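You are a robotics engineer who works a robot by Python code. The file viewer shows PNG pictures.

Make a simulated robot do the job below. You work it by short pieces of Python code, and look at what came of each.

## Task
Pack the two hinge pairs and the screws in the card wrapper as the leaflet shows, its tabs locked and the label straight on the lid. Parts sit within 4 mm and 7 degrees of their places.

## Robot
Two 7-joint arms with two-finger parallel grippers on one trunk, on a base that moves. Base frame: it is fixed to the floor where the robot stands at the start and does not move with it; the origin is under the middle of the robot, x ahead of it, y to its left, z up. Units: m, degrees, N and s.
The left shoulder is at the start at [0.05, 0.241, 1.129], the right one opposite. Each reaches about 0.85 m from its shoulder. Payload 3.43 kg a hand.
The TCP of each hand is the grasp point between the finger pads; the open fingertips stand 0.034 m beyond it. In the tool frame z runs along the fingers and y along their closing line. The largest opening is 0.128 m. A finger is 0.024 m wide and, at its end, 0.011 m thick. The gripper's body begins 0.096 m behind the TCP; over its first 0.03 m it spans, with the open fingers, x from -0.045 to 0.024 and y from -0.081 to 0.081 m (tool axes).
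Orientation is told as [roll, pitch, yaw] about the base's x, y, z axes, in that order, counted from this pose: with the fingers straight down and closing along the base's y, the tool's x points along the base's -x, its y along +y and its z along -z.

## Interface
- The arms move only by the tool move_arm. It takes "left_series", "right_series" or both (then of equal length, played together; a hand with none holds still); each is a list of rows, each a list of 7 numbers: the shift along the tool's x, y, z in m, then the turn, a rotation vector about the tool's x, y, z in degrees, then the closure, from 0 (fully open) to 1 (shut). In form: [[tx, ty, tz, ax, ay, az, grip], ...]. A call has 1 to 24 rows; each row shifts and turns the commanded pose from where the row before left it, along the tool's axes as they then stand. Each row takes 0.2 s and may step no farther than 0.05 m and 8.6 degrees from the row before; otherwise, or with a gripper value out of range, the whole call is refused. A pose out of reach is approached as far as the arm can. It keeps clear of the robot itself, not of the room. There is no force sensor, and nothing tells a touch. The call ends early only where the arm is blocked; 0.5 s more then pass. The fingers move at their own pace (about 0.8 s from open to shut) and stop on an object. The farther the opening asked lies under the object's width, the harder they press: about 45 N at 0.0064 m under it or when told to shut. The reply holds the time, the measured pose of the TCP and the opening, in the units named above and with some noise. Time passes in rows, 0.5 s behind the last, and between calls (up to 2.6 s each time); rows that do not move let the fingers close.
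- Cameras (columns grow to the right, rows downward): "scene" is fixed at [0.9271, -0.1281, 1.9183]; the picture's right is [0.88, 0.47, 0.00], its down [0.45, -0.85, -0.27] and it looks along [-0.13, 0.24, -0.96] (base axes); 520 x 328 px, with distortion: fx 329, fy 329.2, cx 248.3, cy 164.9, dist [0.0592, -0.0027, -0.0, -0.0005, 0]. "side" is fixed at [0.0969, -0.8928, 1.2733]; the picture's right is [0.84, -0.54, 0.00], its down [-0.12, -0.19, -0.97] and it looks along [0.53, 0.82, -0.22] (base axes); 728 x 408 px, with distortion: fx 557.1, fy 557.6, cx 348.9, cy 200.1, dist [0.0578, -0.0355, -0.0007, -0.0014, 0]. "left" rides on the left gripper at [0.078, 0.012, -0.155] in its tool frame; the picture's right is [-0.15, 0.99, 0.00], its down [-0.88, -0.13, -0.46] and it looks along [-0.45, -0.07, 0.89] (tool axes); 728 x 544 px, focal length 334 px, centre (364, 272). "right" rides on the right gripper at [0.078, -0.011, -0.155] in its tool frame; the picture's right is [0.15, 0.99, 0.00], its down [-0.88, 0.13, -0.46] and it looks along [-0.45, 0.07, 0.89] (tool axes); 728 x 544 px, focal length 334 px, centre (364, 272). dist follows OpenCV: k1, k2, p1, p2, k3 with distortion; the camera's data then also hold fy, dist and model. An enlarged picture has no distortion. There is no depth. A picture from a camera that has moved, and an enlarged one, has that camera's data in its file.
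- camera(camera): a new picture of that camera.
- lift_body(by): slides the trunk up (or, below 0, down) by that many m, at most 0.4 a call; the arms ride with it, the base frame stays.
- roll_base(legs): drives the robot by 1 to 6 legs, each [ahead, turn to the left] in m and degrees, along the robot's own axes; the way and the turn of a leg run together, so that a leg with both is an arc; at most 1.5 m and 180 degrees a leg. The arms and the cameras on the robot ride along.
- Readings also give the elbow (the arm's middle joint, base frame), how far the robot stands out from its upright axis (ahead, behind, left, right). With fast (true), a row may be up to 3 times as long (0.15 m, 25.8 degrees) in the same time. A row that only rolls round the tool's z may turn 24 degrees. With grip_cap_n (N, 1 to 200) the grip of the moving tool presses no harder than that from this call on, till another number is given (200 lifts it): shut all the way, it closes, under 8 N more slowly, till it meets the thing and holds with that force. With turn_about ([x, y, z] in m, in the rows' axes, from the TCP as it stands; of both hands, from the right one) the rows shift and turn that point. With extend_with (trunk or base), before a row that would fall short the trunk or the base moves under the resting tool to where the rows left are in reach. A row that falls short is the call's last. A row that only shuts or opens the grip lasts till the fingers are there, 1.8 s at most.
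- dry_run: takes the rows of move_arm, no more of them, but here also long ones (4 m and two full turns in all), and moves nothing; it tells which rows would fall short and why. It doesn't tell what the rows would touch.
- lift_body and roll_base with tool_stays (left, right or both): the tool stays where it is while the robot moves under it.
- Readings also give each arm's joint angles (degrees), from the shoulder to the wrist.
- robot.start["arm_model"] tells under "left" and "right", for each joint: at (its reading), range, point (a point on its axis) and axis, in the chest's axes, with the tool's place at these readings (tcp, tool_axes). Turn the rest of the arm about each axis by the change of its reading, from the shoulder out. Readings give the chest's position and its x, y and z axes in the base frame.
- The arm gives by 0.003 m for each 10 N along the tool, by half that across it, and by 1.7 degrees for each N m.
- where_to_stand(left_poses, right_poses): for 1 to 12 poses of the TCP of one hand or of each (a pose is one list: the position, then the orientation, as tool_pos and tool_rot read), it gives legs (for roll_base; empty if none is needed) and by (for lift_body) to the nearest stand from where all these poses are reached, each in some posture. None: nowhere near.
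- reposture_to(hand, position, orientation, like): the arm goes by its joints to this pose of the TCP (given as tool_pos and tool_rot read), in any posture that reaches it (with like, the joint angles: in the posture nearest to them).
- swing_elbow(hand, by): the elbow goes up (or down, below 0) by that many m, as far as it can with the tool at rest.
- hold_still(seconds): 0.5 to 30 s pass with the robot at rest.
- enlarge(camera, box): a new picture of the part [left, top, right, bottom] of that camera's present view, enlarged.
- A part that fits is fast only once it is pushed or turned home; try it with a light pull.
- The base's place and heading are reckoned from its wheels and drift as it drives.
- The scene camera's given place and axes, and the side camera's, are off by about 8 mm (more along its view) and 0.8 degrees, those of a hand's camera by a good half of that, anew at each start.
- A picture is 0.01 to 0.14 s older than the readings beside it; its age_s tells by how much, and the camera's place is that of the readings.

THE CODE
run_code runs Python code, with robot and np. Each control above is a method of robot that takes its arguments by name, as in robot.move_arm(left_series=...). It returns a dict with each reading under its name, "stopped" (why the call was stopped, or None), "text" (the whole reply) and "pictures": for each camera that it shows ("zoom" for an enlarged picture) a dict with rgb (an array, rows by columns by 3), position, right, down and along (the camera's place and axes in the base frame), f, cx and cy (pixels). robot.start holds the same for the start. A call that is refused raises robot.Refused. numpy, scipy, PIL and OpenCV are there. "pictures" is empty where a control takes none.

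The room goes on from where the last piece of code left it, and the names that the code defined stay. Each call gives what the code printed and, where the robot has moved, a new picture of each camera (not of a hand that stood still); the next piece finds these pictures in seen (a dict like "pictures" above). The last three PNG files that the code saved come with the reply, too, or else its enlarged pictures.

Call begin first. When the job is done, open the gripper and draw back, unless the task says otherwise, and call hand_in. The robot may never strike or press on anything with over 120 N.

Request:
begin()

```text
The code runs in /workdir/runs/start0.
clock: 0.0
left_tool_pos: [0.3583, 0.2575, 1.1141]
left_tool_rot: [-0.1, 0.0, 0.0]
left_finger_gap: 0.1281
left_joint angles: [-20.3, 132.1, 46.4, 110.8, -47.0, 91.4, -134.2]
left_elbow: [0.1381, 0.4599, 1.3286]
right_tool_pos: [0.437, -0.0593, 1.1955]
right_tool_rot: [0.2, 0.0, -0.1]
right_finger_gap: 0.1278
right_joint angles: [122.2, 13.5, -80.3, 70.0, -64.1, 115.2, -114.9]
right_elbow: [0.3053, -0.295, 1.2967]
trunk travel left (down, up): [-0.3, 0.101]
robot x, y, heading: [-0.0009, 0.0018, 0.1]
stands out: [0.481, 0.28, 0.535, 0.362]
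chest position: [0.001, 0.0006, 1.129]
chest axes: [[1.0, 0.0, 0.0], [0.0, 1.0, 0.0], [0.0, 0.0, 1.0]]
at 0 s; pictures: scene, right, left, side
```

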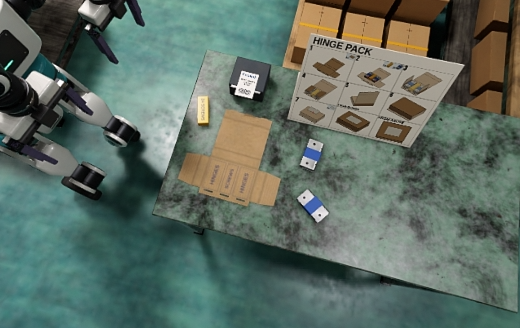

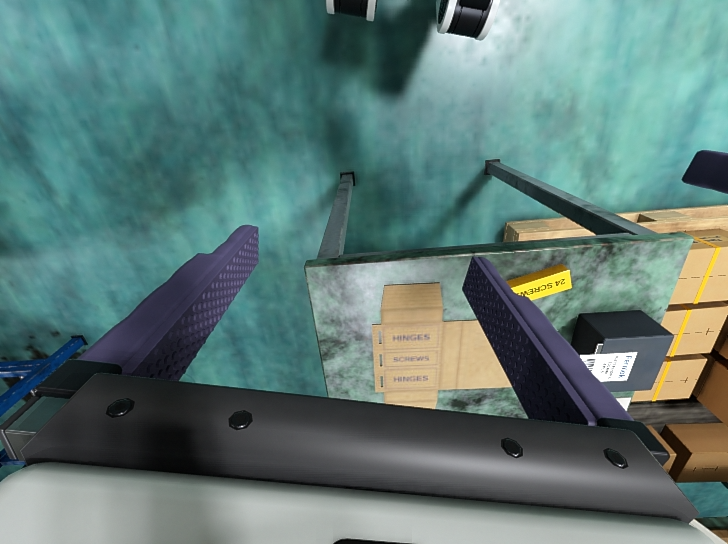

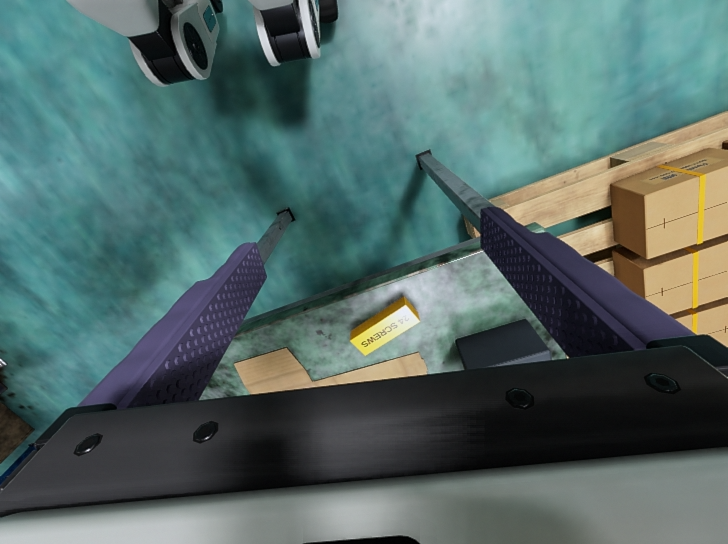

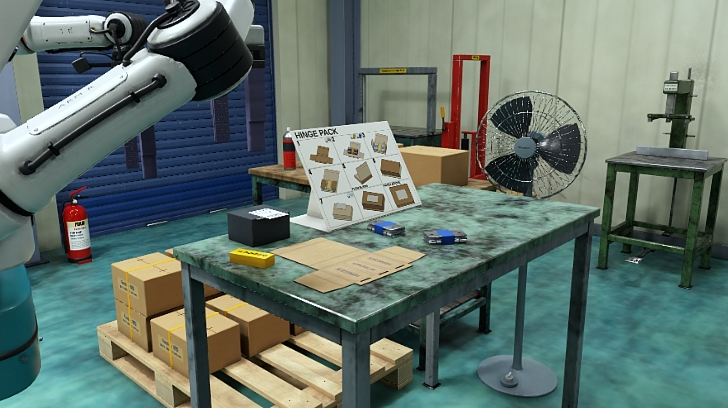

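```python
from PIL import Image
import cv2
def sv(p,name):
    Image.fromarray(p['rgb'] if isinstance(p,dict) else p).save(name)
r=robot.enlarge(camera='scene',box=[280,25,470,155]); sv(r['pictures']['zoom'],'a.png')
r=robot.enlarge(camera='side',box=[285,115,430,230]); sv(r['pictures']['zoom'],'b.png')
r=robot.enlarge(camera='scene',box=[165,50,345,230]); sv(r['pictures']['zoom'],'c.png')
print(r['text']); print({k:v for k,v in r['pictures']['zoom'].items() if k!='rgb'})
print(robot.start.keys()); print(robot.start['arm_model'])
```

```text
1.83 times; it has an f, cx and cy of its own
{'position': array([ 0.9271, -0.1281,  1.9183]), 'right': array([0.8845, 0.4665, 0.    ]), 'down': array([ 0.4493, -0.8519, -0.2692]), 'along': array([-0.1256,  0.2381, -0.9631]), 'f': 601.9, 'cx': 247.8, 'cy': 208.5, 'age_s': 0.037}
dict_keys(['stopped', 'text', 'clock', 'left_tool_pos', 'left_tool_rot', 'left_finger_gap', 'left_joint angles', 'left_elbow', 'right_tool_pos', 'right_tool_rot', 'right_finger_gap', 'right_joint angles', 'right_elbow', 'trunk travel left (down, up)', 'robot x, y, heading', 'stands out', 'chest position', 'chest axes', 'pictures', 'arm_model'])
{'left': {'at': [-20.26, 132.12, 46.39, 110.77, -46.97, 91.4, -134.16], 'range': [[-66.0, 170.0], [-23.0, 147.0], [-147.0, 147.0], [2.0, 144.0], [-164.0, 164.0], [-115.0, 115.0], [-172.0, 172.0]], 'point': [[0.05, 0.1767, 0.0], [0.05, 0.2411, 0.0], [0.0716, 0.3101, 0.0585], [0.1387, 0.4614, 0.2003], [0.2158, 0.403, 0.2163], [0.3579, 0.2567, 0.2214], [0.3579, 0.2567, 0.1664]], 'axis': [[0.0, -1.0, 0.0], [0.9381, 0.0, -0.3463], [-0.2322, -0.7418, -0.6291], [0.5021, 0.4626, -0.7307], [-0.6965, 0.7171, -0.0247], [0.7173, 0.6968, 0.0001], [-0.0002, 0.0001, 1.0]], 'slides': [False, False, False, False, False, False, False],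 'tcp': [0.3579, 0.2567, -0.0146], 'tool_axes': [[-1.0, -0.0002, -0.0002], [-0.0002, 1.0, -0.0001], [0.0002, -0.0001, -1.0]]}, 'right': {'at': [122.19, 13.54, -80.3, 70.02, -64.05, 115.16, -114.86], 'range': [[-66.0, 170.0], [-23.0, 147.0], [-147.0, 147.0], [2.0, 144.0], [-164.0, 164.0], [-115.0, 115.0], [-172.0, 172.0]], 'point': [[0.05, -0.1768, 0.0], [0.05, -0.2412, 0.0], [0.1265, -0.2629, 0.0482], [0.3072, -0.2946, 0.1659], [0.3584, -0.2268, 0.2147], [0.436, -0.0594, 0.3017], [0.4361, -0.0593, 0.2467]], 'axis': [[0.0, -1.0, 0.0], [0.5327, 0.0, -0.8463], [0.8228, -0.2342, 0.5179], [-0.5585, -0.1638, 0.8132], [0.3804, 0.8206, 0.4265], [-0.9072, 0.4206, -0.0003], [0.0009, 0.0012, -1.0]], 'slides': [False, False, False, False, False, False, False], 'tcp': [0.4362, -0.0591, 0.0657], 'tool_axes': [[-1.0, 0.0003, -0.0009], [0.0003, 1.0, 0.0012], [0.0009, 0.0012, -1.0]]}}
at 0 s; pictures: a.png, b.png, c.png
```

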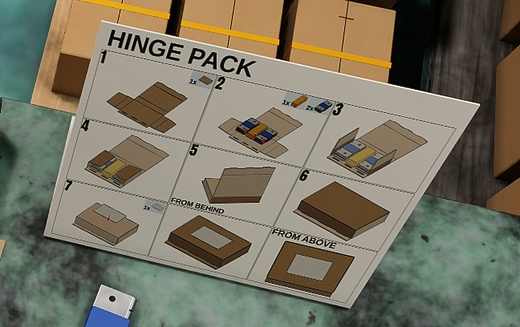

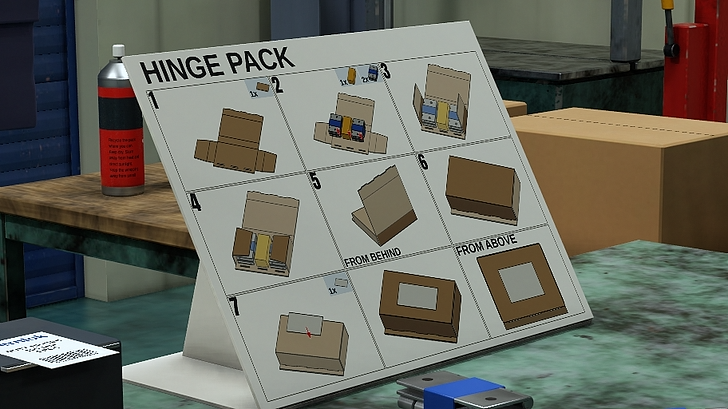

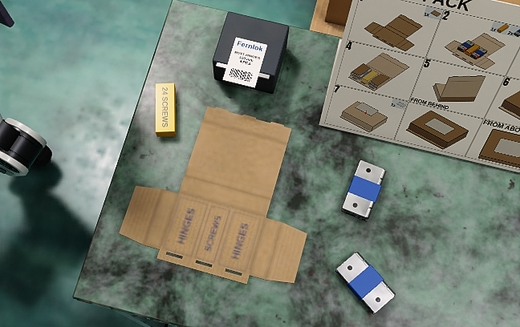

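```python
def Z(cam,box,name=None):
    r=robot.enlarge(camera=cam,box=box); p=r['pictures']['zoom']
    if name: sv(p,name)
    return p
def grid(ims,cols):
    h=max(i.shape[0] for i in ims); w=max(i.shape[1] for i in ims)
    rows=(len(ims)+cols-1)//cols
    out=np.zeros((h*rows,w*cols,3),np.uint8)
    for k,i in enumerate(ims):
        out[(k//cols)*h:(k//cols)*h+i.shape[0],(k%cols)*w:(k%cols)*w+i.shape[1]]=i
    return out
ims=[]
for (cx,cy) in [(328,67),(372,74),(418,82),(321,90),(362,99),(405,109)]:
    ims.append(Z('scene',[cx-30,cy-19,cx+30,cy+19])['rgb'])
sv(grid(ims,2),'a.png')
ims=[]
for (cx,cy) in [(312,113),(352,122),(393,131)]:
    ims.append(Z('scene',[cx-30,cy-19,cx+30,cy+19])['rgb'])
sv(grid(ims,2),'b.png')
ims=[]
for b in [[305,130,405,175],[315,160,415,215]]:
    ims.append(Z('side',b)['rgb'])
sv(grid(ims,1),'c.png')
```

```text
at 0 s; pictures: a.png, b.png, c.png
```

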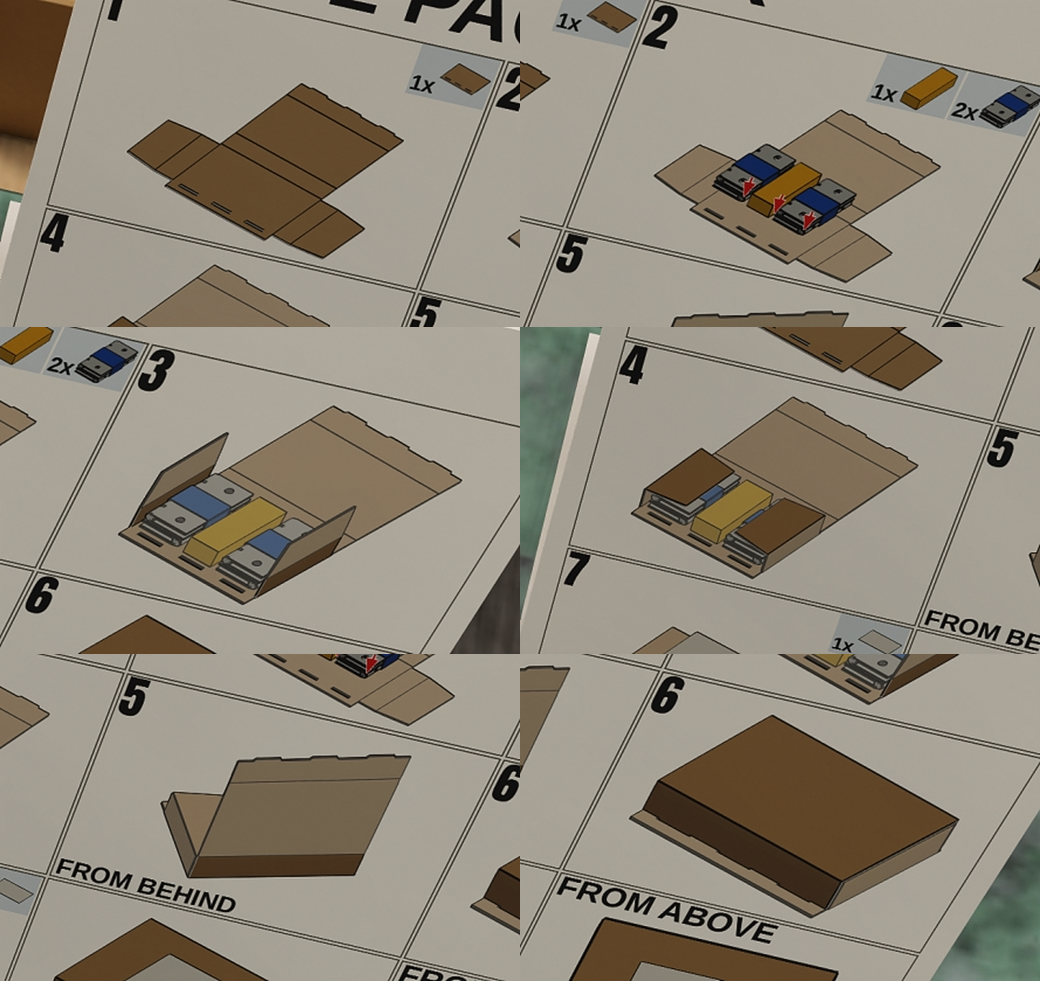

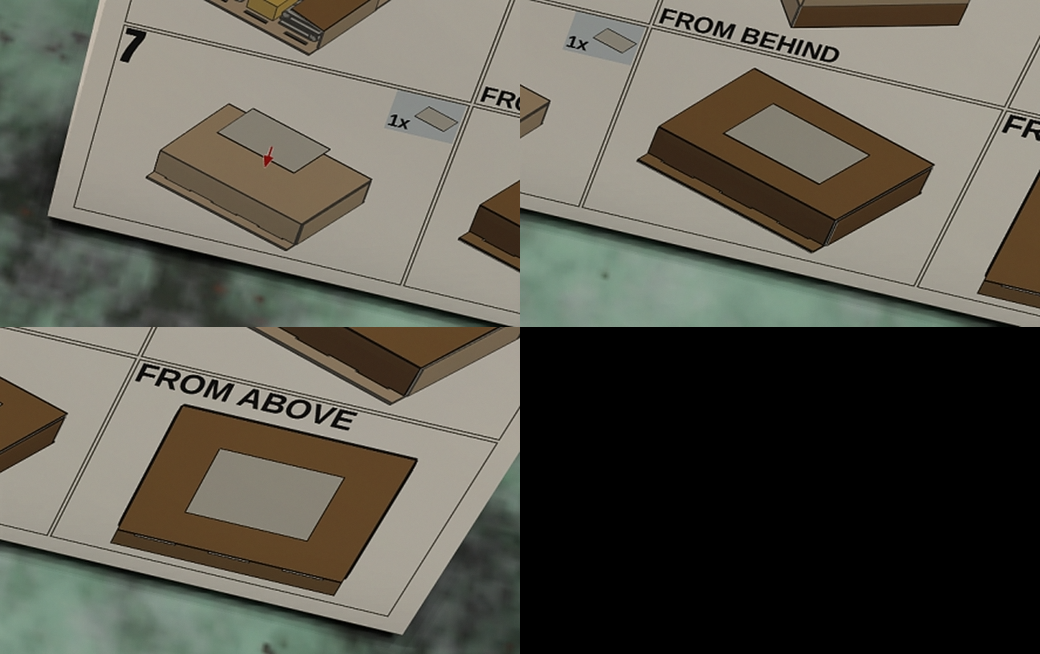

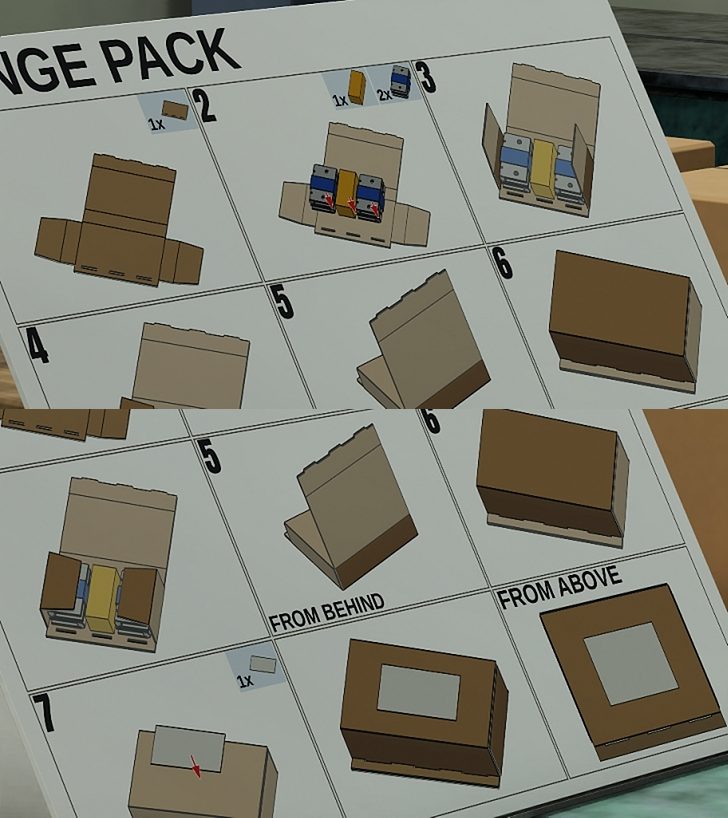

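```python
pA=Z('scene',[172,100,292,215],'a.png')
pB=Z('side',[215,195,345,280],'b.png')
pC=Z('side',[265,215,485,305],'c.png')
for p in (pA,pB,pC): print({k:v for k,v in p.items() if k!='rgb'},p['rgb'].shape)
print({k:v for k,v in robot.start['pictures']['scene'].items() if k!='rgb'})
```

```text
{'position': array([ 0.9271, -0.1281,  1.9183]), 'right': array([0.8845, 0.4665, 0.    ]), 'down': array([ 0.4493, -0.8519, -0.2692]), 'along': array([-0.1256,  0.2381, -0.9631]), 'f': 939.2, 'cx': 306.1, 'cy': 184.5, 'age_s': 0.037} (327, 520, 3)
{'position': array([ 0.0969, -0.8928,  1.2733]), 'right': array([ 0.8415, -0.5403,  0.    ]), 'down': array([-0.1202, -0.1872, -0.975 ]), 'along': array([ 0.5268,  0.8204, -0.2224]), 'f': 2683.5, 'cx': 694.5, 'cy': 24.5, 'age_s': 0.036} (409, 728, 3)
{'position': array([ 0.0969, -0.8928,  1.2733]), 'right': array([ 0.8415, -0.5403,  0.    ]), 'down': array([-0.1202, -0.1872, -0.975 ]), 'along': array([ 0.5268,  0.8204, -0.2224]), 'f': 1847.5, 'cx': 277.7, 'cy': 6.0, 'age_s': 0.036} (409, 728, 3)
{'position': array([ 0.9271, -0.1281,  1.9183]), 'right': array([0.8845, 0.4665, 0.    ]), 'down': array([ 0.4493, -0.8519, -0.2692]), 'along': array([-0.1256,  0.2381, -0.9631]), 'f': 329.0, 'cx': 248.3, 'cy': 164.9, 'fy': 329.2, 'dist': array([ 0.0592, -0.0027, -0.    , -0.0005,  0.    ]), 'model': 'radial', 'age_s': 0.037}
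at 0 s; pictures: a.png, b.png, c.png
```

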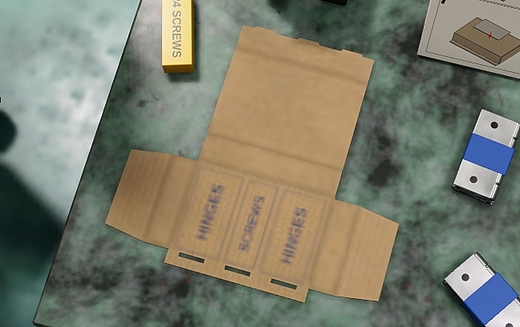

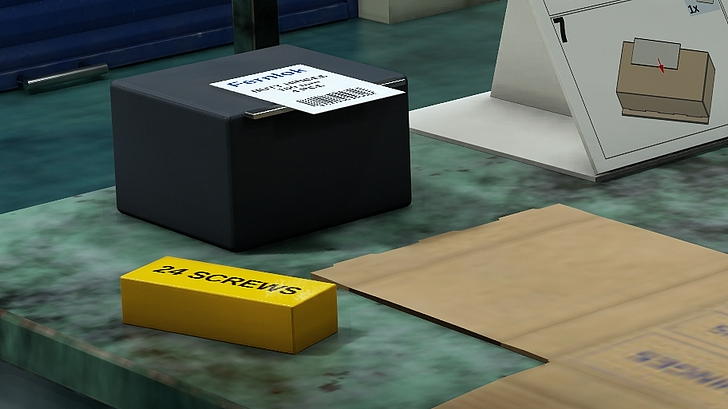

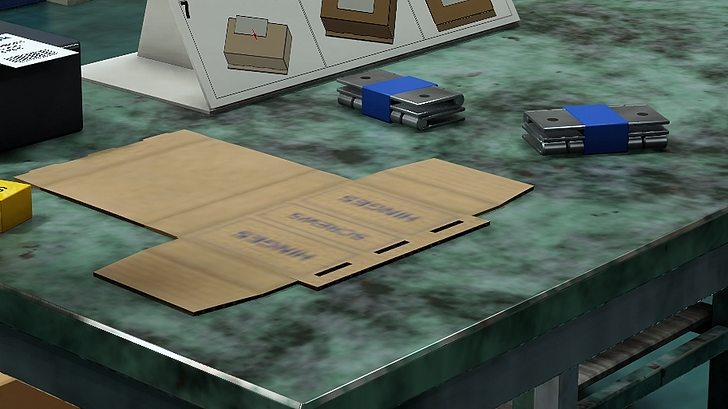

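```python
from scipy.spatial.transform import Rotation as Rot
np.set_printoptions(precision=4,suppress=True,linewidth=150)
def ray(p,u,v):
    fx=p['f']; fy=p.get('fy',fx)
    x=(u-p['cx'])/fx; y=(v-p['cy'])/fy
    if 'dist' in p:
        K=np.array([[fx,0,p['cx']],[0,fy,p['cy']],[0,0,1.]])
        x,y=cv2.undistortPoints(np.array([[[u,v]]],float),K,np.array(p['dist'],float))[0,0]
    d=np.array(p['along'])+x*np.array(p['right'])+y*np.array(p['down'])
    return np.array(p['position'],float),d/np.linalg.norm(d)
def onz(p,u,v,z):
    o,d=ray(p,u,v); return o+d*(z-o[2])/d[2]
def tri(*obs):
    A=np.zeros((3,3));b=np.zeros(3);rs=[]
    for p,u,v in obs:
        o,d=ray(p,u,v); M=np.eye(3)-np.outer(d,d); A+=M;b+=M@o; rs.append((o,M))
    X=np.linalg.solve(A,b)
    return X,[round(float(np.linalg.norm(M@(X-o))),4) for o,M in rs]
def proj(p,X):
    X=np.atleast_2d(X)-p['position']
    z=X@p['along']; x=X@p['right']/z; y=X@p['down']/z
    if 'dist' in p:
        k1,k2,p1,p2,k3=p['dist']; r2=x*x+y*y; s=1+k1*r2+k2*r2*r2+k3*r2**3
        x,y=x*s+2*p1*x*y+p2*(r2+2*x*x), y*s+p1*(r2+2*y*y)+2*p2*x*y
    return np.stack([p['cx']+p['f']*x,p['cy']+p.get('fy',p['f'])*y],1)
S=robot.start['pictures']
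pairs={'baseFL':((165,262),(317,287)),'baseFR':((305,302),(489,222)),'wingL_f':((106,223),(193,312)),'wingL_b':((133,150),(94,273)),'wingR_f':((378,301),(534,185)),'wingR_b':((398,224),(436,158)),'lidL':((244,26),(15,178)),'lidR':((374,59),(185,130))}
for k,(a,c) in pairs.items(): print(k,*tri((pA,*a),(pC,*c)))
print('table near right corner',tri((S['scene'],152,213),(S['side'],356,321),(S['right'],305,263)))
print('table near left corner',tri((S['scene'],207,50),(S['side'],173,248),(S['right'],690,235)))
print('table far right',tri((S['scene'],518,311),(S['side'],600,209)))
```

```text
baseFL [ 0.6871 -0.0216  0.8583] [0.0022, 0.0022]
baseFR [0.8499 0.0133 0.8582] [0.0031, 0.0031]
wingL_f [ 0.604  -0.0142  0.8581] [0.0016, 0.0016]
wingL_b [0.5859 0.0771 0.8565] [0.0015, 0.0015]
wingR_f [0.9225 0.0527 0.8601] [0.0032, 0.0032]
wingR_b [0.9036 0.1428 0.8593] [0.0022, 0.0022]
lidL [0.6253 0.279  0.8556] [0.001, 0.001]
lidR [0.7869 0.3142 0.8566] [0.001, 0.001]
table near right corner (array([ 0.5972, -0.1413,  0.8577]), [0.0109, 0.0063, 0.0137])
table near left corner (array([0.4554, 0.4536, 0.8574]), [0.0059, 0.0114, 0.0157])
table far right (array([1.6732, 0.1121, 0.8578]), [0.0022, 0.0022])
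at 0 s; pictures: none, as the robot has not moved
```

```python
for uv in [(83,180),(123,130),(100,190),(140,135)]: print('wheel',onz(S['scene'],*uv,0.07))
for uv in [(80,342),(0,385),(60,375)]: print('blue',onz(S['right'],*uv,0.0),onz(S['right'],*uv,0.3))
for uv in [(347,178),(492,165)]: print('leg',onz(S['right'],*uv,0.0))
for uv in [(0,327),(260,327),(519,327)]: print('floor',onz(S['scene'],*uv,0.0))
print('disp',onz(S['scene'],245,85,0.93))
p=Z('right',[0,200,300,450],'a.png')
p=Z('side',[275,255,375,305],'b.png')
p=Z('side',[265,228,365,278],'c.png')
```

```text
wheel [-0.1021 -0.1874  0.07  ]
wheel [-0.0742  0.1716  0.07  ]
wheel [ 0.0146 -0.1915  0.07  ]
wheel [0.031  0.1918 0.07  ]
blue [ 1.6529 -1.3384  0.    ] [ 1.3655 -1.057   0.3   ]
blue [ 2.0277 -1.8431  0.    ] [ 1.657  -1.4495  0.3   ]
blue [ 1.9029 -1.4982  0.    ] [ 1.56   -1.1813  0.3   ]
leg [ 0.6417 -0.0967  0.    ]
leg [ 0.5097  0.4565 -0.    ]
floor [-0.0461 -1.0101  0.    ]
floor [ 1.1441 -0.4073  0.    ]
floor [2.3022 0.2314 0.    ]
disp [0.6596 0.3556 0.93  ]
at 0 s; pictures: a.png, b.png, c.png
```

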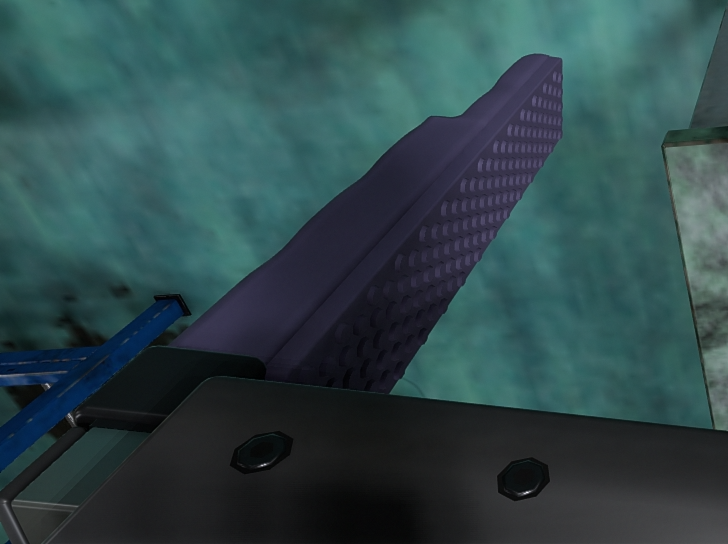

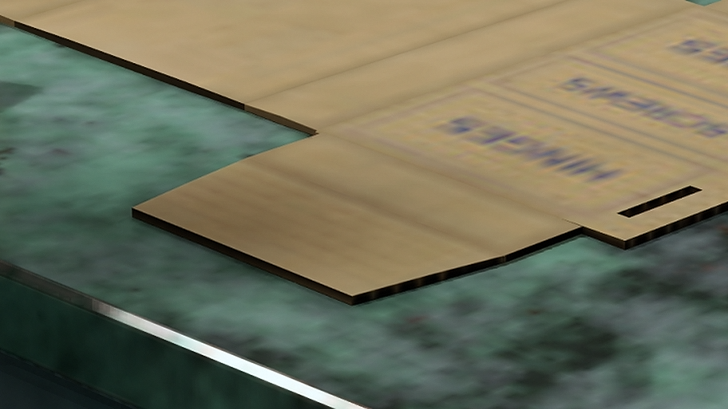

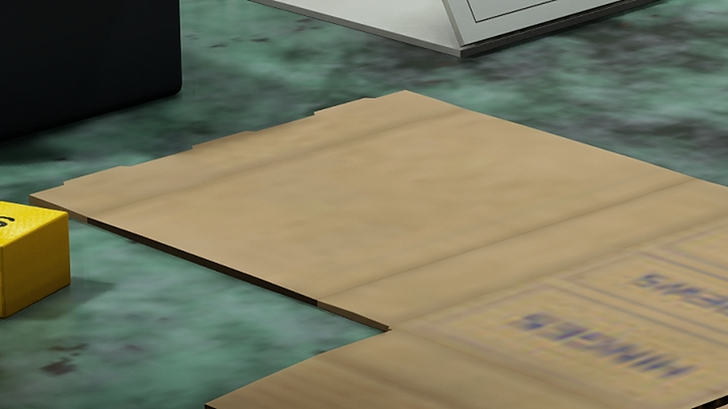

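```python
r=robot.lift_body(by=0.08); print(r['text'])
r=robot.roll_base(legs=[[0,-53.2],[0.75,0],[0,39.6],[0.481,0],[0,115.6]]); print(r['text'])
```

```text
clock: 1.5
left_tool_pos: [0.3588, 0.256, 1.1935]
left_tool_rot: [-0.1, 0.0, 0.0]
left_finger_gap: 0.1281
left_joint angles: [-20.2, 132.2, 46.1, 110.7, -46.9, 91.3, -134.3]
left_elbow: [0.1384, 0.4593, 1.4089]
right_tool_pos: [0.437, -0.0599, 1.2733]
right_tool_rot: [0.2, 0.0, -0.2]
right_finger_gap: 0.1278
right_joint angles: [122.1, 13.6, -80.3, 70.2, -64.1, 115.1, -114.8]
right_elbow: [0.3066, -0.2932, 1.3731]
trunk travel left (down, up): [-0.38, 0.021]
robot x, y, heading: [-0.0009, 0.0018, 0.1]
stands out: [0.482, 0.28, 0.535, 0.362]
chest position: [0.0007, -0.0005, 1.2096]
chest axes: [[1.0, 0.0, -0.0003], [0.0, 1.0, 0.0], [0.0003, 0.0, 1.0]]
clock: 17.2
left_tool_pos: [0.6063, -0.4331, 1.1945]
left_tool_rot: [0.1, 0.1, 103.1]
left_finger_gap: 0.1281
left_joint angles: [-20.1, 132.2, 46.1, 110.7, -46.9, 91.3, -134.3]
left_elbow: [0.4563, -0.6899, 1.4103]
right_tool_pos: [0.8956, -0.283, 1.2747]
right_tool_rot: [0.2, -0.1, 103.1]
right_finger_gap: 0.1278
right_joint angles: [122.1, 13.5, -80.2, 69.9, -64.2, 115.2, -114.9]
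right_elbow: [1.1554, -0.3558, 1.3756]
trunk travel left (down, up): [-0.38, 0.021]
robot x, y, heading: [0.9362, -0.7209, 103.1]
stands out: [0.482, 0.28, 0.535, 0.362]
chest position: [0.9363, -0.7215, 1.2096]
chest axes: [[-0.2263, 0.9741, 0.0], [-0.9741, -0.2263, 0.0002], [0.0002, 0.0, 1.0]]
at 17 s; pictures: scene, right, left, side
```

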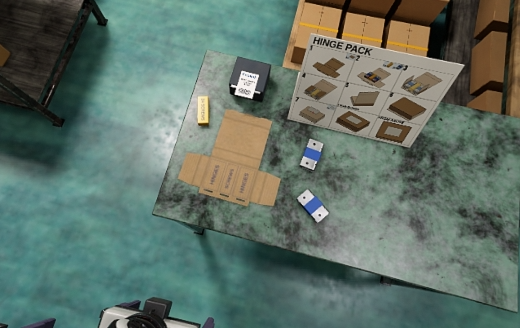

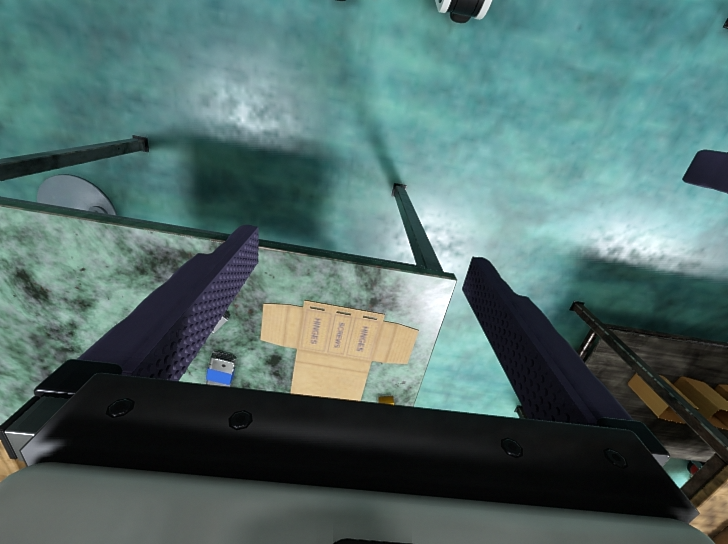

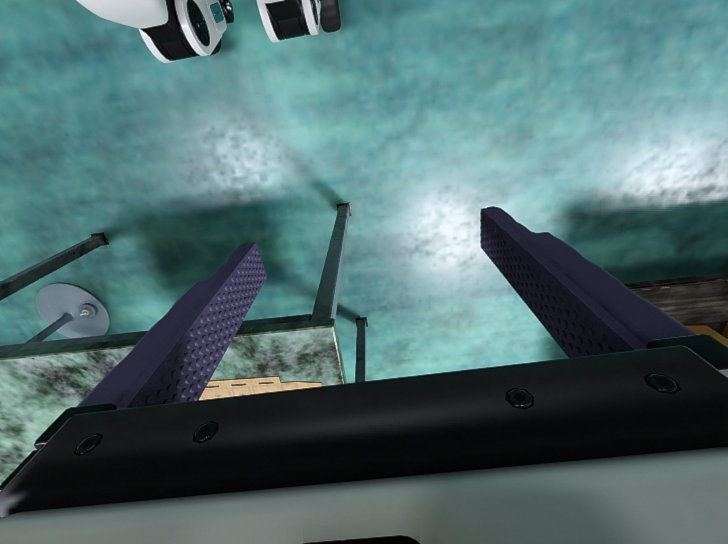

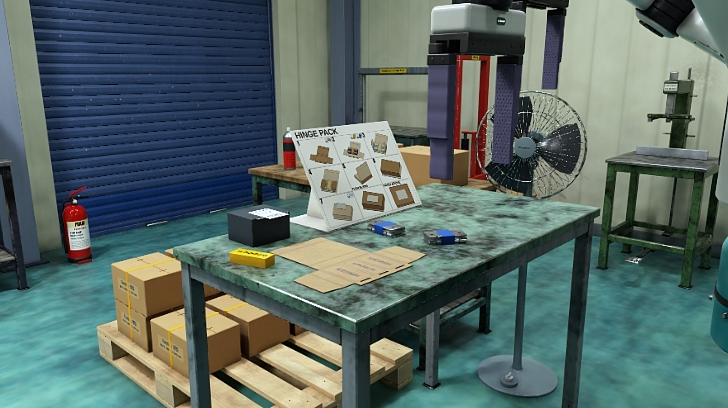

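```python
p=seen['right']
print(onz(p,305,301,0.858),onz(p,383,314,0.858), onz(p,455,280,0.855))
print('wheels',onz(seen['left'],180,60,0.07),onz(seen['left'],295,40,0.07),onz(p,462,22,0.07))
r=robot.roll_base(legs=[[0.35,0]]); print(r['text'])
```

```text
[0.904  0.0182 0.858 ] [ 0.746  -0.0102  0.858 ] [ 0.6452 -0.1332  0.855 ]
wheels [ 1.2173 -0.579   0.07  ] [ 0.8447 -0.6636  0.07  ] [ 0.7078 -0.6929  0.07  ]
clock: 19.6
left_tool_pos: [0.529, -0.0906, 1.1944]
left_tool_rot: [0.1, 0.1, 103.1]
left_finger_gap: 0.1281
left_joint angles: [-20.1, 132.2, 46.1, 110.7, -46.8, 91.3, -134.3]
left_elbow: [0.3778, -0.3501, 1.4105]
right_tool_pos: [0.8181, 0.0577, 1.2748]
right_tool_rot: [0.2, -0.1, 103.1]
right_finger_gap: 0.1278
right_joint angles: [122.1, 13.5, -80.2, 69.9, -64.1, 115.3, -114.9]
right_elbow: [1.0774, -0.0141, 1.3762]
trunk travel left (down, up): [-0.38, 0.021]
robot x, y, heading: [0.8603, -0.3772, 103.0]
stands out: [0.481, 0.28, 0.535, 0.361]
chest position: [0.8588, -0.3812, 1.2084]
chest axes: [[-0.227, 0.9739, 0.0008], [-0.9739, -0.227, 0.0], [0.0002, -0.0008, 1.0]]
at 20 s; pictures: scene, right, left, side
```

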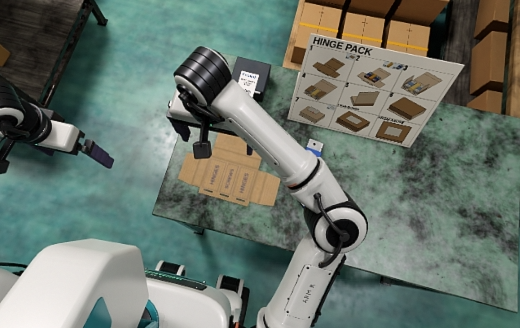

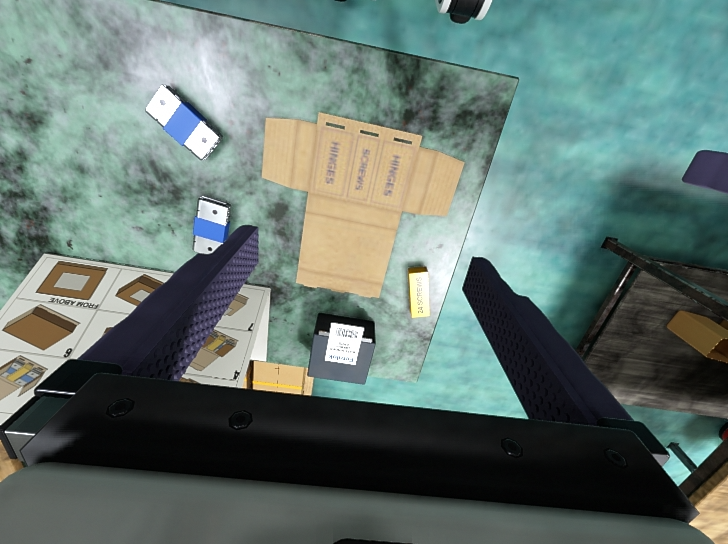

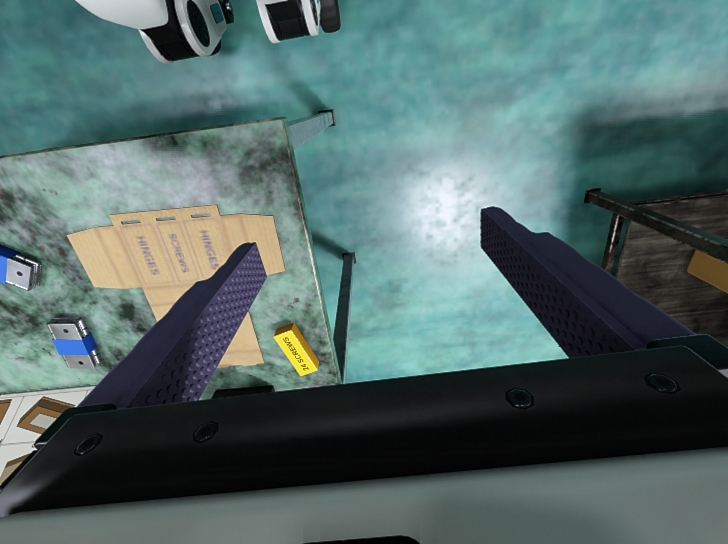

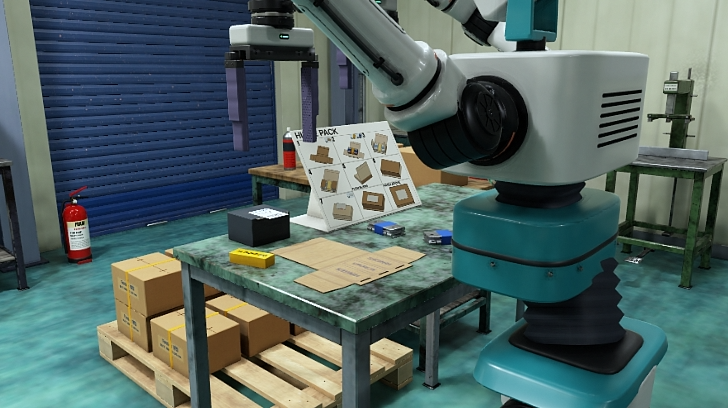

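```python
R0=np.diag([-1.,1,-1])
def rpy2R(r): return Rot.from_euler('xyz',r,degrees=True).as_matrix()@R0
def R2rpy(R): return Rot.from_matrix(R@R0).as_euler('xyz',degrees=True)
def meas(r,h): return np.array(r[h+'_tool_pos'],float),rpy2R(r[h+'_tool_rot'])
rs=[robot.hold_still(seconds=0.5) for i in range(8)]
for h in ('left','right'):
    P=np.array([r[h+'_tool_pos'] for r in rs]); Q=np.array([r[h+'_tool_rot'] for r in rs])
    print(h,P.mean(0),P.std(0),Q.mean(0),Q.std(0))
print(np.array([r['robot x, y, heading'] for r in rs]))
r=robot.camera(camera='right'); print(r.keys(), r['text']); print({k:v for k,v in r['pictures']['right'].items() if k!='rgb'})
r=robot.camera(camera='right'); print({k:v for k,v in r['pictures']['right'].items() if k!='rgb'})
r=robot.enlarge(camera='right',box=[250,100,480,310]); print({k:v for k,v in r['pictures']['zoom'].items() if k!='rgb'})
```

```text
left [ 0.5282 -0.0876  1.1946] [0.     0.0001 0.    ] [  0.1   0.1 103.1] [0. 0. 0.]
right [0.8173 0.0586 1.2752] [0.     0.0001 0.    ] [  0.2     -0.0125 103.1   ] [0.     0.0331 0.    ]
[[  0.8601  -0.3767 103.    ]
 [  0.8617  -0.3803 103.    ]
 [  0.8617  -0.3803 103.    ]
 [  0.8617  -0.3803 103.    ]
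 [  0.8617  -0.3803 103.    ]
 [  0.8617  -0.3803 103.    ]
 [  0.8617  -0.3803 103.    ]
 [  0.8617  -0.3803 103.    ]]
dict_keys(['stopped', 'text', 'taken', 'pictures']) taken
{'position': array([ 0.8464, -0.014 ,  1.4299]), 'right': array([-0.9306, -0.366 ,  0.0014]), 'down': array([-0.325 ,  0.8279,  0.457 ]), 'along': array([-0.1684,  0.4249, -0.8895]), 'f': 334.5, 'cx': 364.0, 'cy': 272.0, 'age_s': 0.036}
{'position': array([ 0.8464, -0.014 ,  1.4299]), 'right': array([-0.9306, -0.366 ,  0.0014]), 'down': array([-0.325 ,  0.8279,  0.457 ]), 'along': array([-0.1684,  0.4249, -0.8895]), 'f': 334.5, 'cx': 364.0, 'cy': 272.0, 'age_s': 0.036}
{'position': array([ 0.8464, -0.014 ,  1.4299]), 'right': array([-0.9306, -0.366 ,  0.0014]), 'down': array([-0.325 ,  0.8279,  0.457 ]), 'along': array([-0.1684,  0.4249, -0.8895]), 'f': 866.4, 'cx': 361.4, 'cy': 445.6, 'age_s': 0.036}
at 24 s; pictures: scene, side, 037_zoom.png
```

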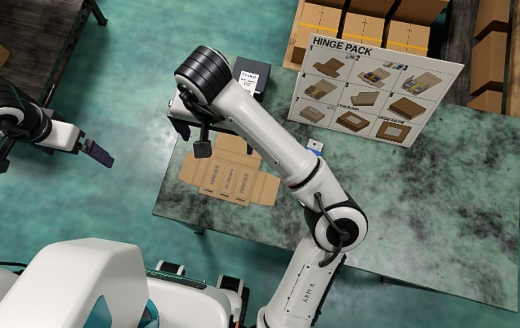

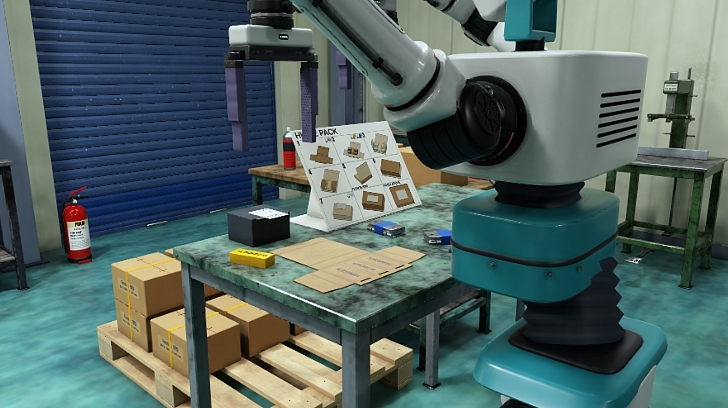

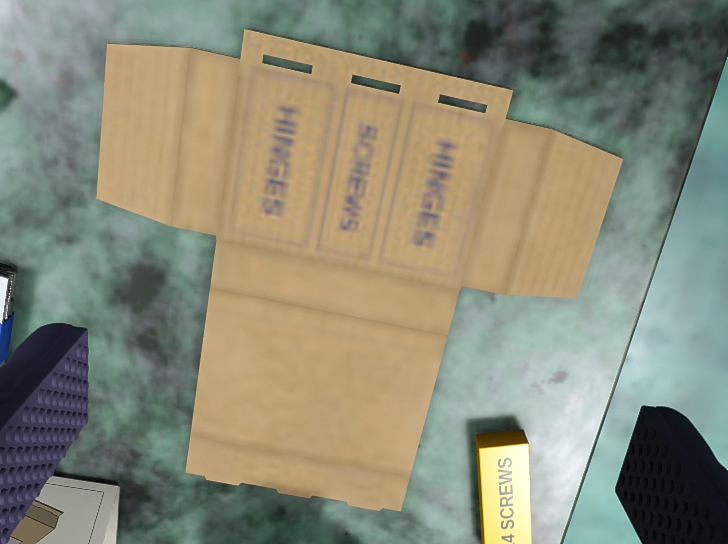

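```python
W_o=np.array([0.815,0.06,0.]); W_R=Rot.from_euler('z',11,degrees=True).as_matrix()
def toW(p): return (np.asarray(p)-W_o)@W_R
def frW(p): return W_o+np.asarray(p)@W_R.T
def rx(a): return Rot.from_euler('x',a,degrees=True).as_matrix()
def ry(a): return Rot.from_euler('y',a,degrees=True).as_matrix()
def rz(a): return Rot.from_euler('z',a,degrees=True).as_matrix()
RD=np.array([[0,-1,0],[-1,0,0],[0,0,-1.]])  # fingers down, camera on robot side, closing along u
def measW(r,h):
    p,R=meas(r,h); return toW(p),W_R.T@R
last=robot.hold_still(seconds=0.5)
cmd={h:list(measW(last,h))+[0.0] for h in ('left','right')}
def G(gap): return float(np.clip(1-gap/0.128,0,1))
def interp(a,b,n):
    (p0,Ra,g0),(p1,Rb,g1)=a,b
    rv=Rot.from_matrix(Ra.T@Rb).as_rotvec()
    return [(p0+(p1-p0)*(k/n),Ra@Rot.from_rotvec(rv*k/n).as_matrix(),g1) for k in range(1,n+1)]
def nsteps(a,b,v,w):
    return max(1,int(np.ceil(max(np.linalg.norm(b[0]-a[0])/v,np.degrees(Rot.from_matrix(a[1].T@b[1]).magnitude())/w)-1e-9)))
def torows(start,poses):
    rows=[];p,R=start[0],start[1]
    for q,Q,g in poses:
        rows.append([*map(float,R.T@(q-p)),*map(float,np.degrees(Rot.from_matrix(R.T@Q).as_rotvec())),float(g)]); p,R=q,Q
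    return rows
def status(r=None,hs=('left','right')):
    r=r or last
    for h in hs:
        p,R=measW(r,h); e=np.degrees(Rot.from_matrix(R@cmd[h][1].T).as_rotvec())
        print(h,'p',p,'err mm',np.round((p-cmd[h][0])*1000,1),'rot',np.round(e,1),'gap',r[h+'_finger_gap'],'q',r[h+'_joint angles'],'elb',np.round(toW(r[h+'_elbow']),2))
def sync(h):
    p,R=measW(last,h); cmd[h][0]=p; cmd[h][1]=R
class Stop(Exception): pass
def play(paths,**kw):
    global last
    n=max(len(v) for v in paths.values())
    paths={h:list(v)+[v[-1]]*(n-len(v)) for h,v in paths.items()}
    for i in range(0,n,24):
        a={h+'_series':torows(cmd[h],v[i:i+24]) for h,v in paths.items()}
        last=robot.move_arm(**a,**kw)
        for h,v in paths.items(): cmd[h]=list(v[min(i+23,n-1)])
        if last['stopped']:
            print('STOPPED',last['stopped']); print(last['text']); status()
            for h in paths: sync(h)
            raise Stop()
    return last
def mk(h,wps,v=0.035,w=7):
    cur=cmd[h]; out=[]
    for wp in wps:
        p=cur[0] if wp[0] is None else np.array(wp[0],float)
        R=cur[1] if len(wp)<2 or wp[1] is None else wp[1]
        g=cur[2] if len(wp)<3 or wp[2] is None else wp[2]
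        nx=(p,R,g); out+=interp(cur,nx,nsteps(cur,nx,v,w)); cur=nx
    return out
def go(h,p=None,R=None,g=None,v=0.035,w=7,**kw):
    return play({h:mk(h,[(p,R,g)],v,w)},**kw)
def dry(h,wps):
    cur=cmd[h]; ps=[]
    for wp in wps:
        p=cur[0] if wp[0] is None else np.array(wp[0],float)
        R=cur[1] if len(wp)<2 or wp[1] is None else wp[1]
        cur=(p,R,cmd[h][2]); ps.append(cur)
    r=robot.dry_run(**{h+'_series':torows(cmd[h],ps)}); return r['text']
status()
print(toW(last['chest position']))
print(dry('right',[([0.0,0.0,1.05],RD),([0.0,0.1,1.0],rz(30)@RD),([0.1,0.0,1.0],rz(90)@RD),([0.1,0.0,0.89],rz(90)@RD)]))
print(dry('left',[([-0.2,0.0,1.05],RD),([0.0,0.1,1.0],rz(-30)@RD),([-0.1,0.0,1.0],rz(-90)@RD),([-0.1,0.0,0.89],rz(-90)@RD)]))
```

```text
left p [-0.3097 -0.0902  1.1946] err mm [0. 0. 0.] rot [0. 0. 0.] gap 0.1281 q [-20.1, 132.2, 46.1, 110.7, -46.9, 91.3, -134.3] elb [-0.51 -0.32  1.41]
right p [ 0.002  -0.0018  1.2752] err mm [0. 0. 0.] rot [0. 0. 0.] gap 0.1278 q [122.1, 13.5, -80.2, 69.9, -64.2, 115.2, -114.9] elb [ 0.24 -0.12  1.38]
[-0.0406 -0.4394  1.2074]
right hand would fall short: row 3, 4 (row 3: joint 7 at its end (1 is at the shoulder); short by 0.077 m and 33.0 degrees; another posture of the arm reaches the last pose; with extend_with the robot looks for a place from which the rows are in reach)
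left hand would fall short: row 2, 3, 4 (row 2: joint 1, 2 at its end (1 is at the shoulder); short by 0.22 m and 29.0 degrees; another posture of the arm reaches the last pose; with extend_with the robot looks for a place from which the rows are in reach)
at 24 s; pictures: scene, side
```

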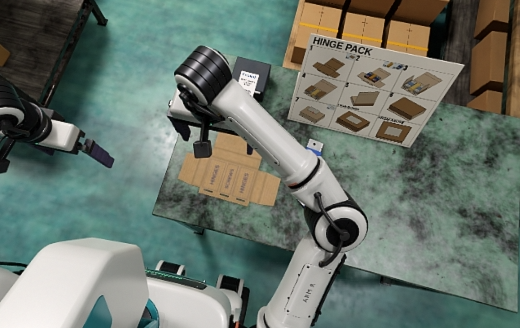

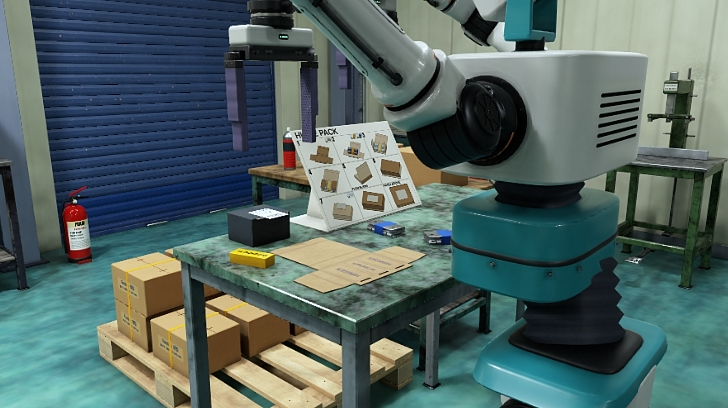

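```python
from scipy.optimize import least_squares
AM=robot.start['arm_model']
def fk_chest(h,q,pts=False):
    m=AM[h]; R=np.eye(3); t=np.zeros(3); P=[]
    for i in range(7):
        a=np.array(m['axis'][i]); a=a/np.linalg.norm(a); c=np.array(m['point'][i])
        P.append(R@c+t)
        Ri=cv2.Rodrigues(a*np.radians(q[i]-m['at'][i]))[0]
        t=R@(c-Ri@c)+t; R=R@Ri
    p=R@np.array(m['tcp'])+t; T=R@np.array(m['tool_axes']).T
    return (p,T,np.array(P)) if pts else (p,T)
def chestW(r=None):
    r=r or last
    return toW(r['chest position']),W_R.T@np.array(r['chest axes']).T
def fkW(h,q,dz=0):
    c,C=chestW(); c=c+[0,0,dz]; p,T,P=fk_chest(h,q,True); return c+C@p,C@T,c+P@C.T
for h in ('left','right'):
    p,T,P=fkW(h,last[h+'_joint angles']); print(p-cmd[h][0],np.degrees(Rot.from_matrix(T@cmd[h][1].T).as_rotvec()))
def ik(h,p,R,q0,dz=0,wc=0.002):
    rg=np.array(AM[h]['range']); mid=rg.mean(1); half=(rg[:,1]-rg[:,0])/2
    def f(q):
        a,T,P=fkW(h,q,dz)
        return np.r_[(a-p)*10,cv2.Rodrigues(T@R.T)[0].ravel()*2,wc*10*((q-mid)/half)**3]
    s=least_squares(f,np.clip(q0,rg[:,0]+1,rg[:,1]-1),bounds=(rg[:,0],rg[:,1]),max_nfev=80)
    return s.x,np.linalg.norm(s.fun[:6]),np.min(np.minimum(s.x-rg[:,0],rg[:,1]-s.x))
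def allik(h,p,R,n=14,dz=0):
    rg=np.array(AM[h]['range']); rng=np.random.default_rng(0); out=[]
    for i in range(n):
        q,e,m=ik(h,np.array(p),R,rng.uniform(rg[:,0],rg[:,1]),dz)
        if e<0.01 and not any(np.abs(q-o[0]).max()<15 for o in out): out.append((q,m))
    out.sort(key=lambda o:-o[1])
    for q,m in out: print('  ',np.round(q),'margin',round(m),'elbow',np.round(fkW(h,q,dz)[2][3],2))
    return out
for h,s in (('right',1),('left',-1)):
    for yaw in (0,90,-90):
        print(h,yaw); allik(h,[0.05*s,0,0.89],rz(yaw)@RD)
```

```text
[-0.0011 -0.0008 -0.0018] [ 0.1131 -0.1149  0.0965]
[ 0.0003  0.0011 -0.0021] [ 0.0749 -0.094  -0.033 ]
right 0
   [  89.   30. -104.  102.   86.  -76.   74.] margin 39 elbow [ 0.32 -0.1   1.2 ]
   [  88.   30. -102.  102.  -95.   77. -106.] margin 38 elbow [ 0.33 -0.1   1.19]
right 90
   [ 85.  30. -98. 102.  83. -80. -16.] margin 35 elbow [ 0.33 -0.1   1.18]
   [  91.   29. -106.  102.  -92.   74.  165.] margin 7 elbow [ 0.32 -0.1   1.21]
right -90
   [  88.   30. -102.  102.  -95.   78.  -16.] margin 37 elbow [ 0.33 -0.1   1.19]
left 0
   [ 85.  10. -98.  87.  85. -81.  76.] margin 33 elbow [-0.33 -0.09  1.18]
   [  88.   10. -102.   87.  -92.   77. -104.] margin 33 elbow [-0.33 -0.09  1.19]
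left 90
   [  88.   10. -102.   87.  -92.   78.  -14.] margin 33 elbow [-0.33 -0.09  1.19]
left -90
   [ 85.  10. -98.  87.  85. -81. -14.] margin 33 elbow [-0.33 -0.09  1.18]
   [  86.   10. -100.   87.  -93.   79.  166.] margin 6 elbow [-0.33 -0.09  1.18]
at 24 s; pictures: none, as the robot has not moved
```

```python
def repost(h,p,R,like):
    global last
    last=robot.reposture_to(hand=h,position=list(map(float,frW(p))),orientation=list(map(float,R2rpy(W_R@R))),like=list(map(float,like)))
    cmd[h][0]=np.array(p,float); cmd[h][1]=R
    print(last['stopped']); status(hs=(h,))
q,e,m=ik('left',np.array([-0.28,-0.05,1.13]),RD,[100,30,-102,90,-80,100,-104]); print(q,e,m)
repost('left',[-0.28,-0.05,1.13],RD,q)
go('right',[0.0,0.0,1.12],RD); status()
```

```text
[ 123.292    50.8033 -100.9174  109.9839  -65.2955   97.1852 -123.3802] 0.00011357247116638522 17.814762223999978
None
left p [-0.2805 -0.0488  1.1311] err mm [-0.5  1.2  1.1] rot [ 0.2 -0.1  0.1] gap 0.1281 q [119.6, 51.3, -96.7, 110.2, -67.1, 98.9, -122.4] elb [-0.52 -0.22  1.31]
left p [-0.2804 -0.049   1.131 ] err mm [-0.4  1.   1. ] rot [ 0.2 -0.1  0.1] gap 0.1281 q [119.6, 51.4, -96.6, 110.2, -67.0, 99.0, -122.4] elb [-0.52 -0.22  1.31]
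right p [-0.     0.001  1.12 ] err mm [-0.  1.  0.] rot [ 0.1 -0.4  0.2] gap 0.1278 q [116.6, 20.1, -97.7, 91.2, -65.3, 91.6, -108.5] elb [ 0.28 -0.11  1.34]
at 31 s; pictures: scene, right, left, side
```

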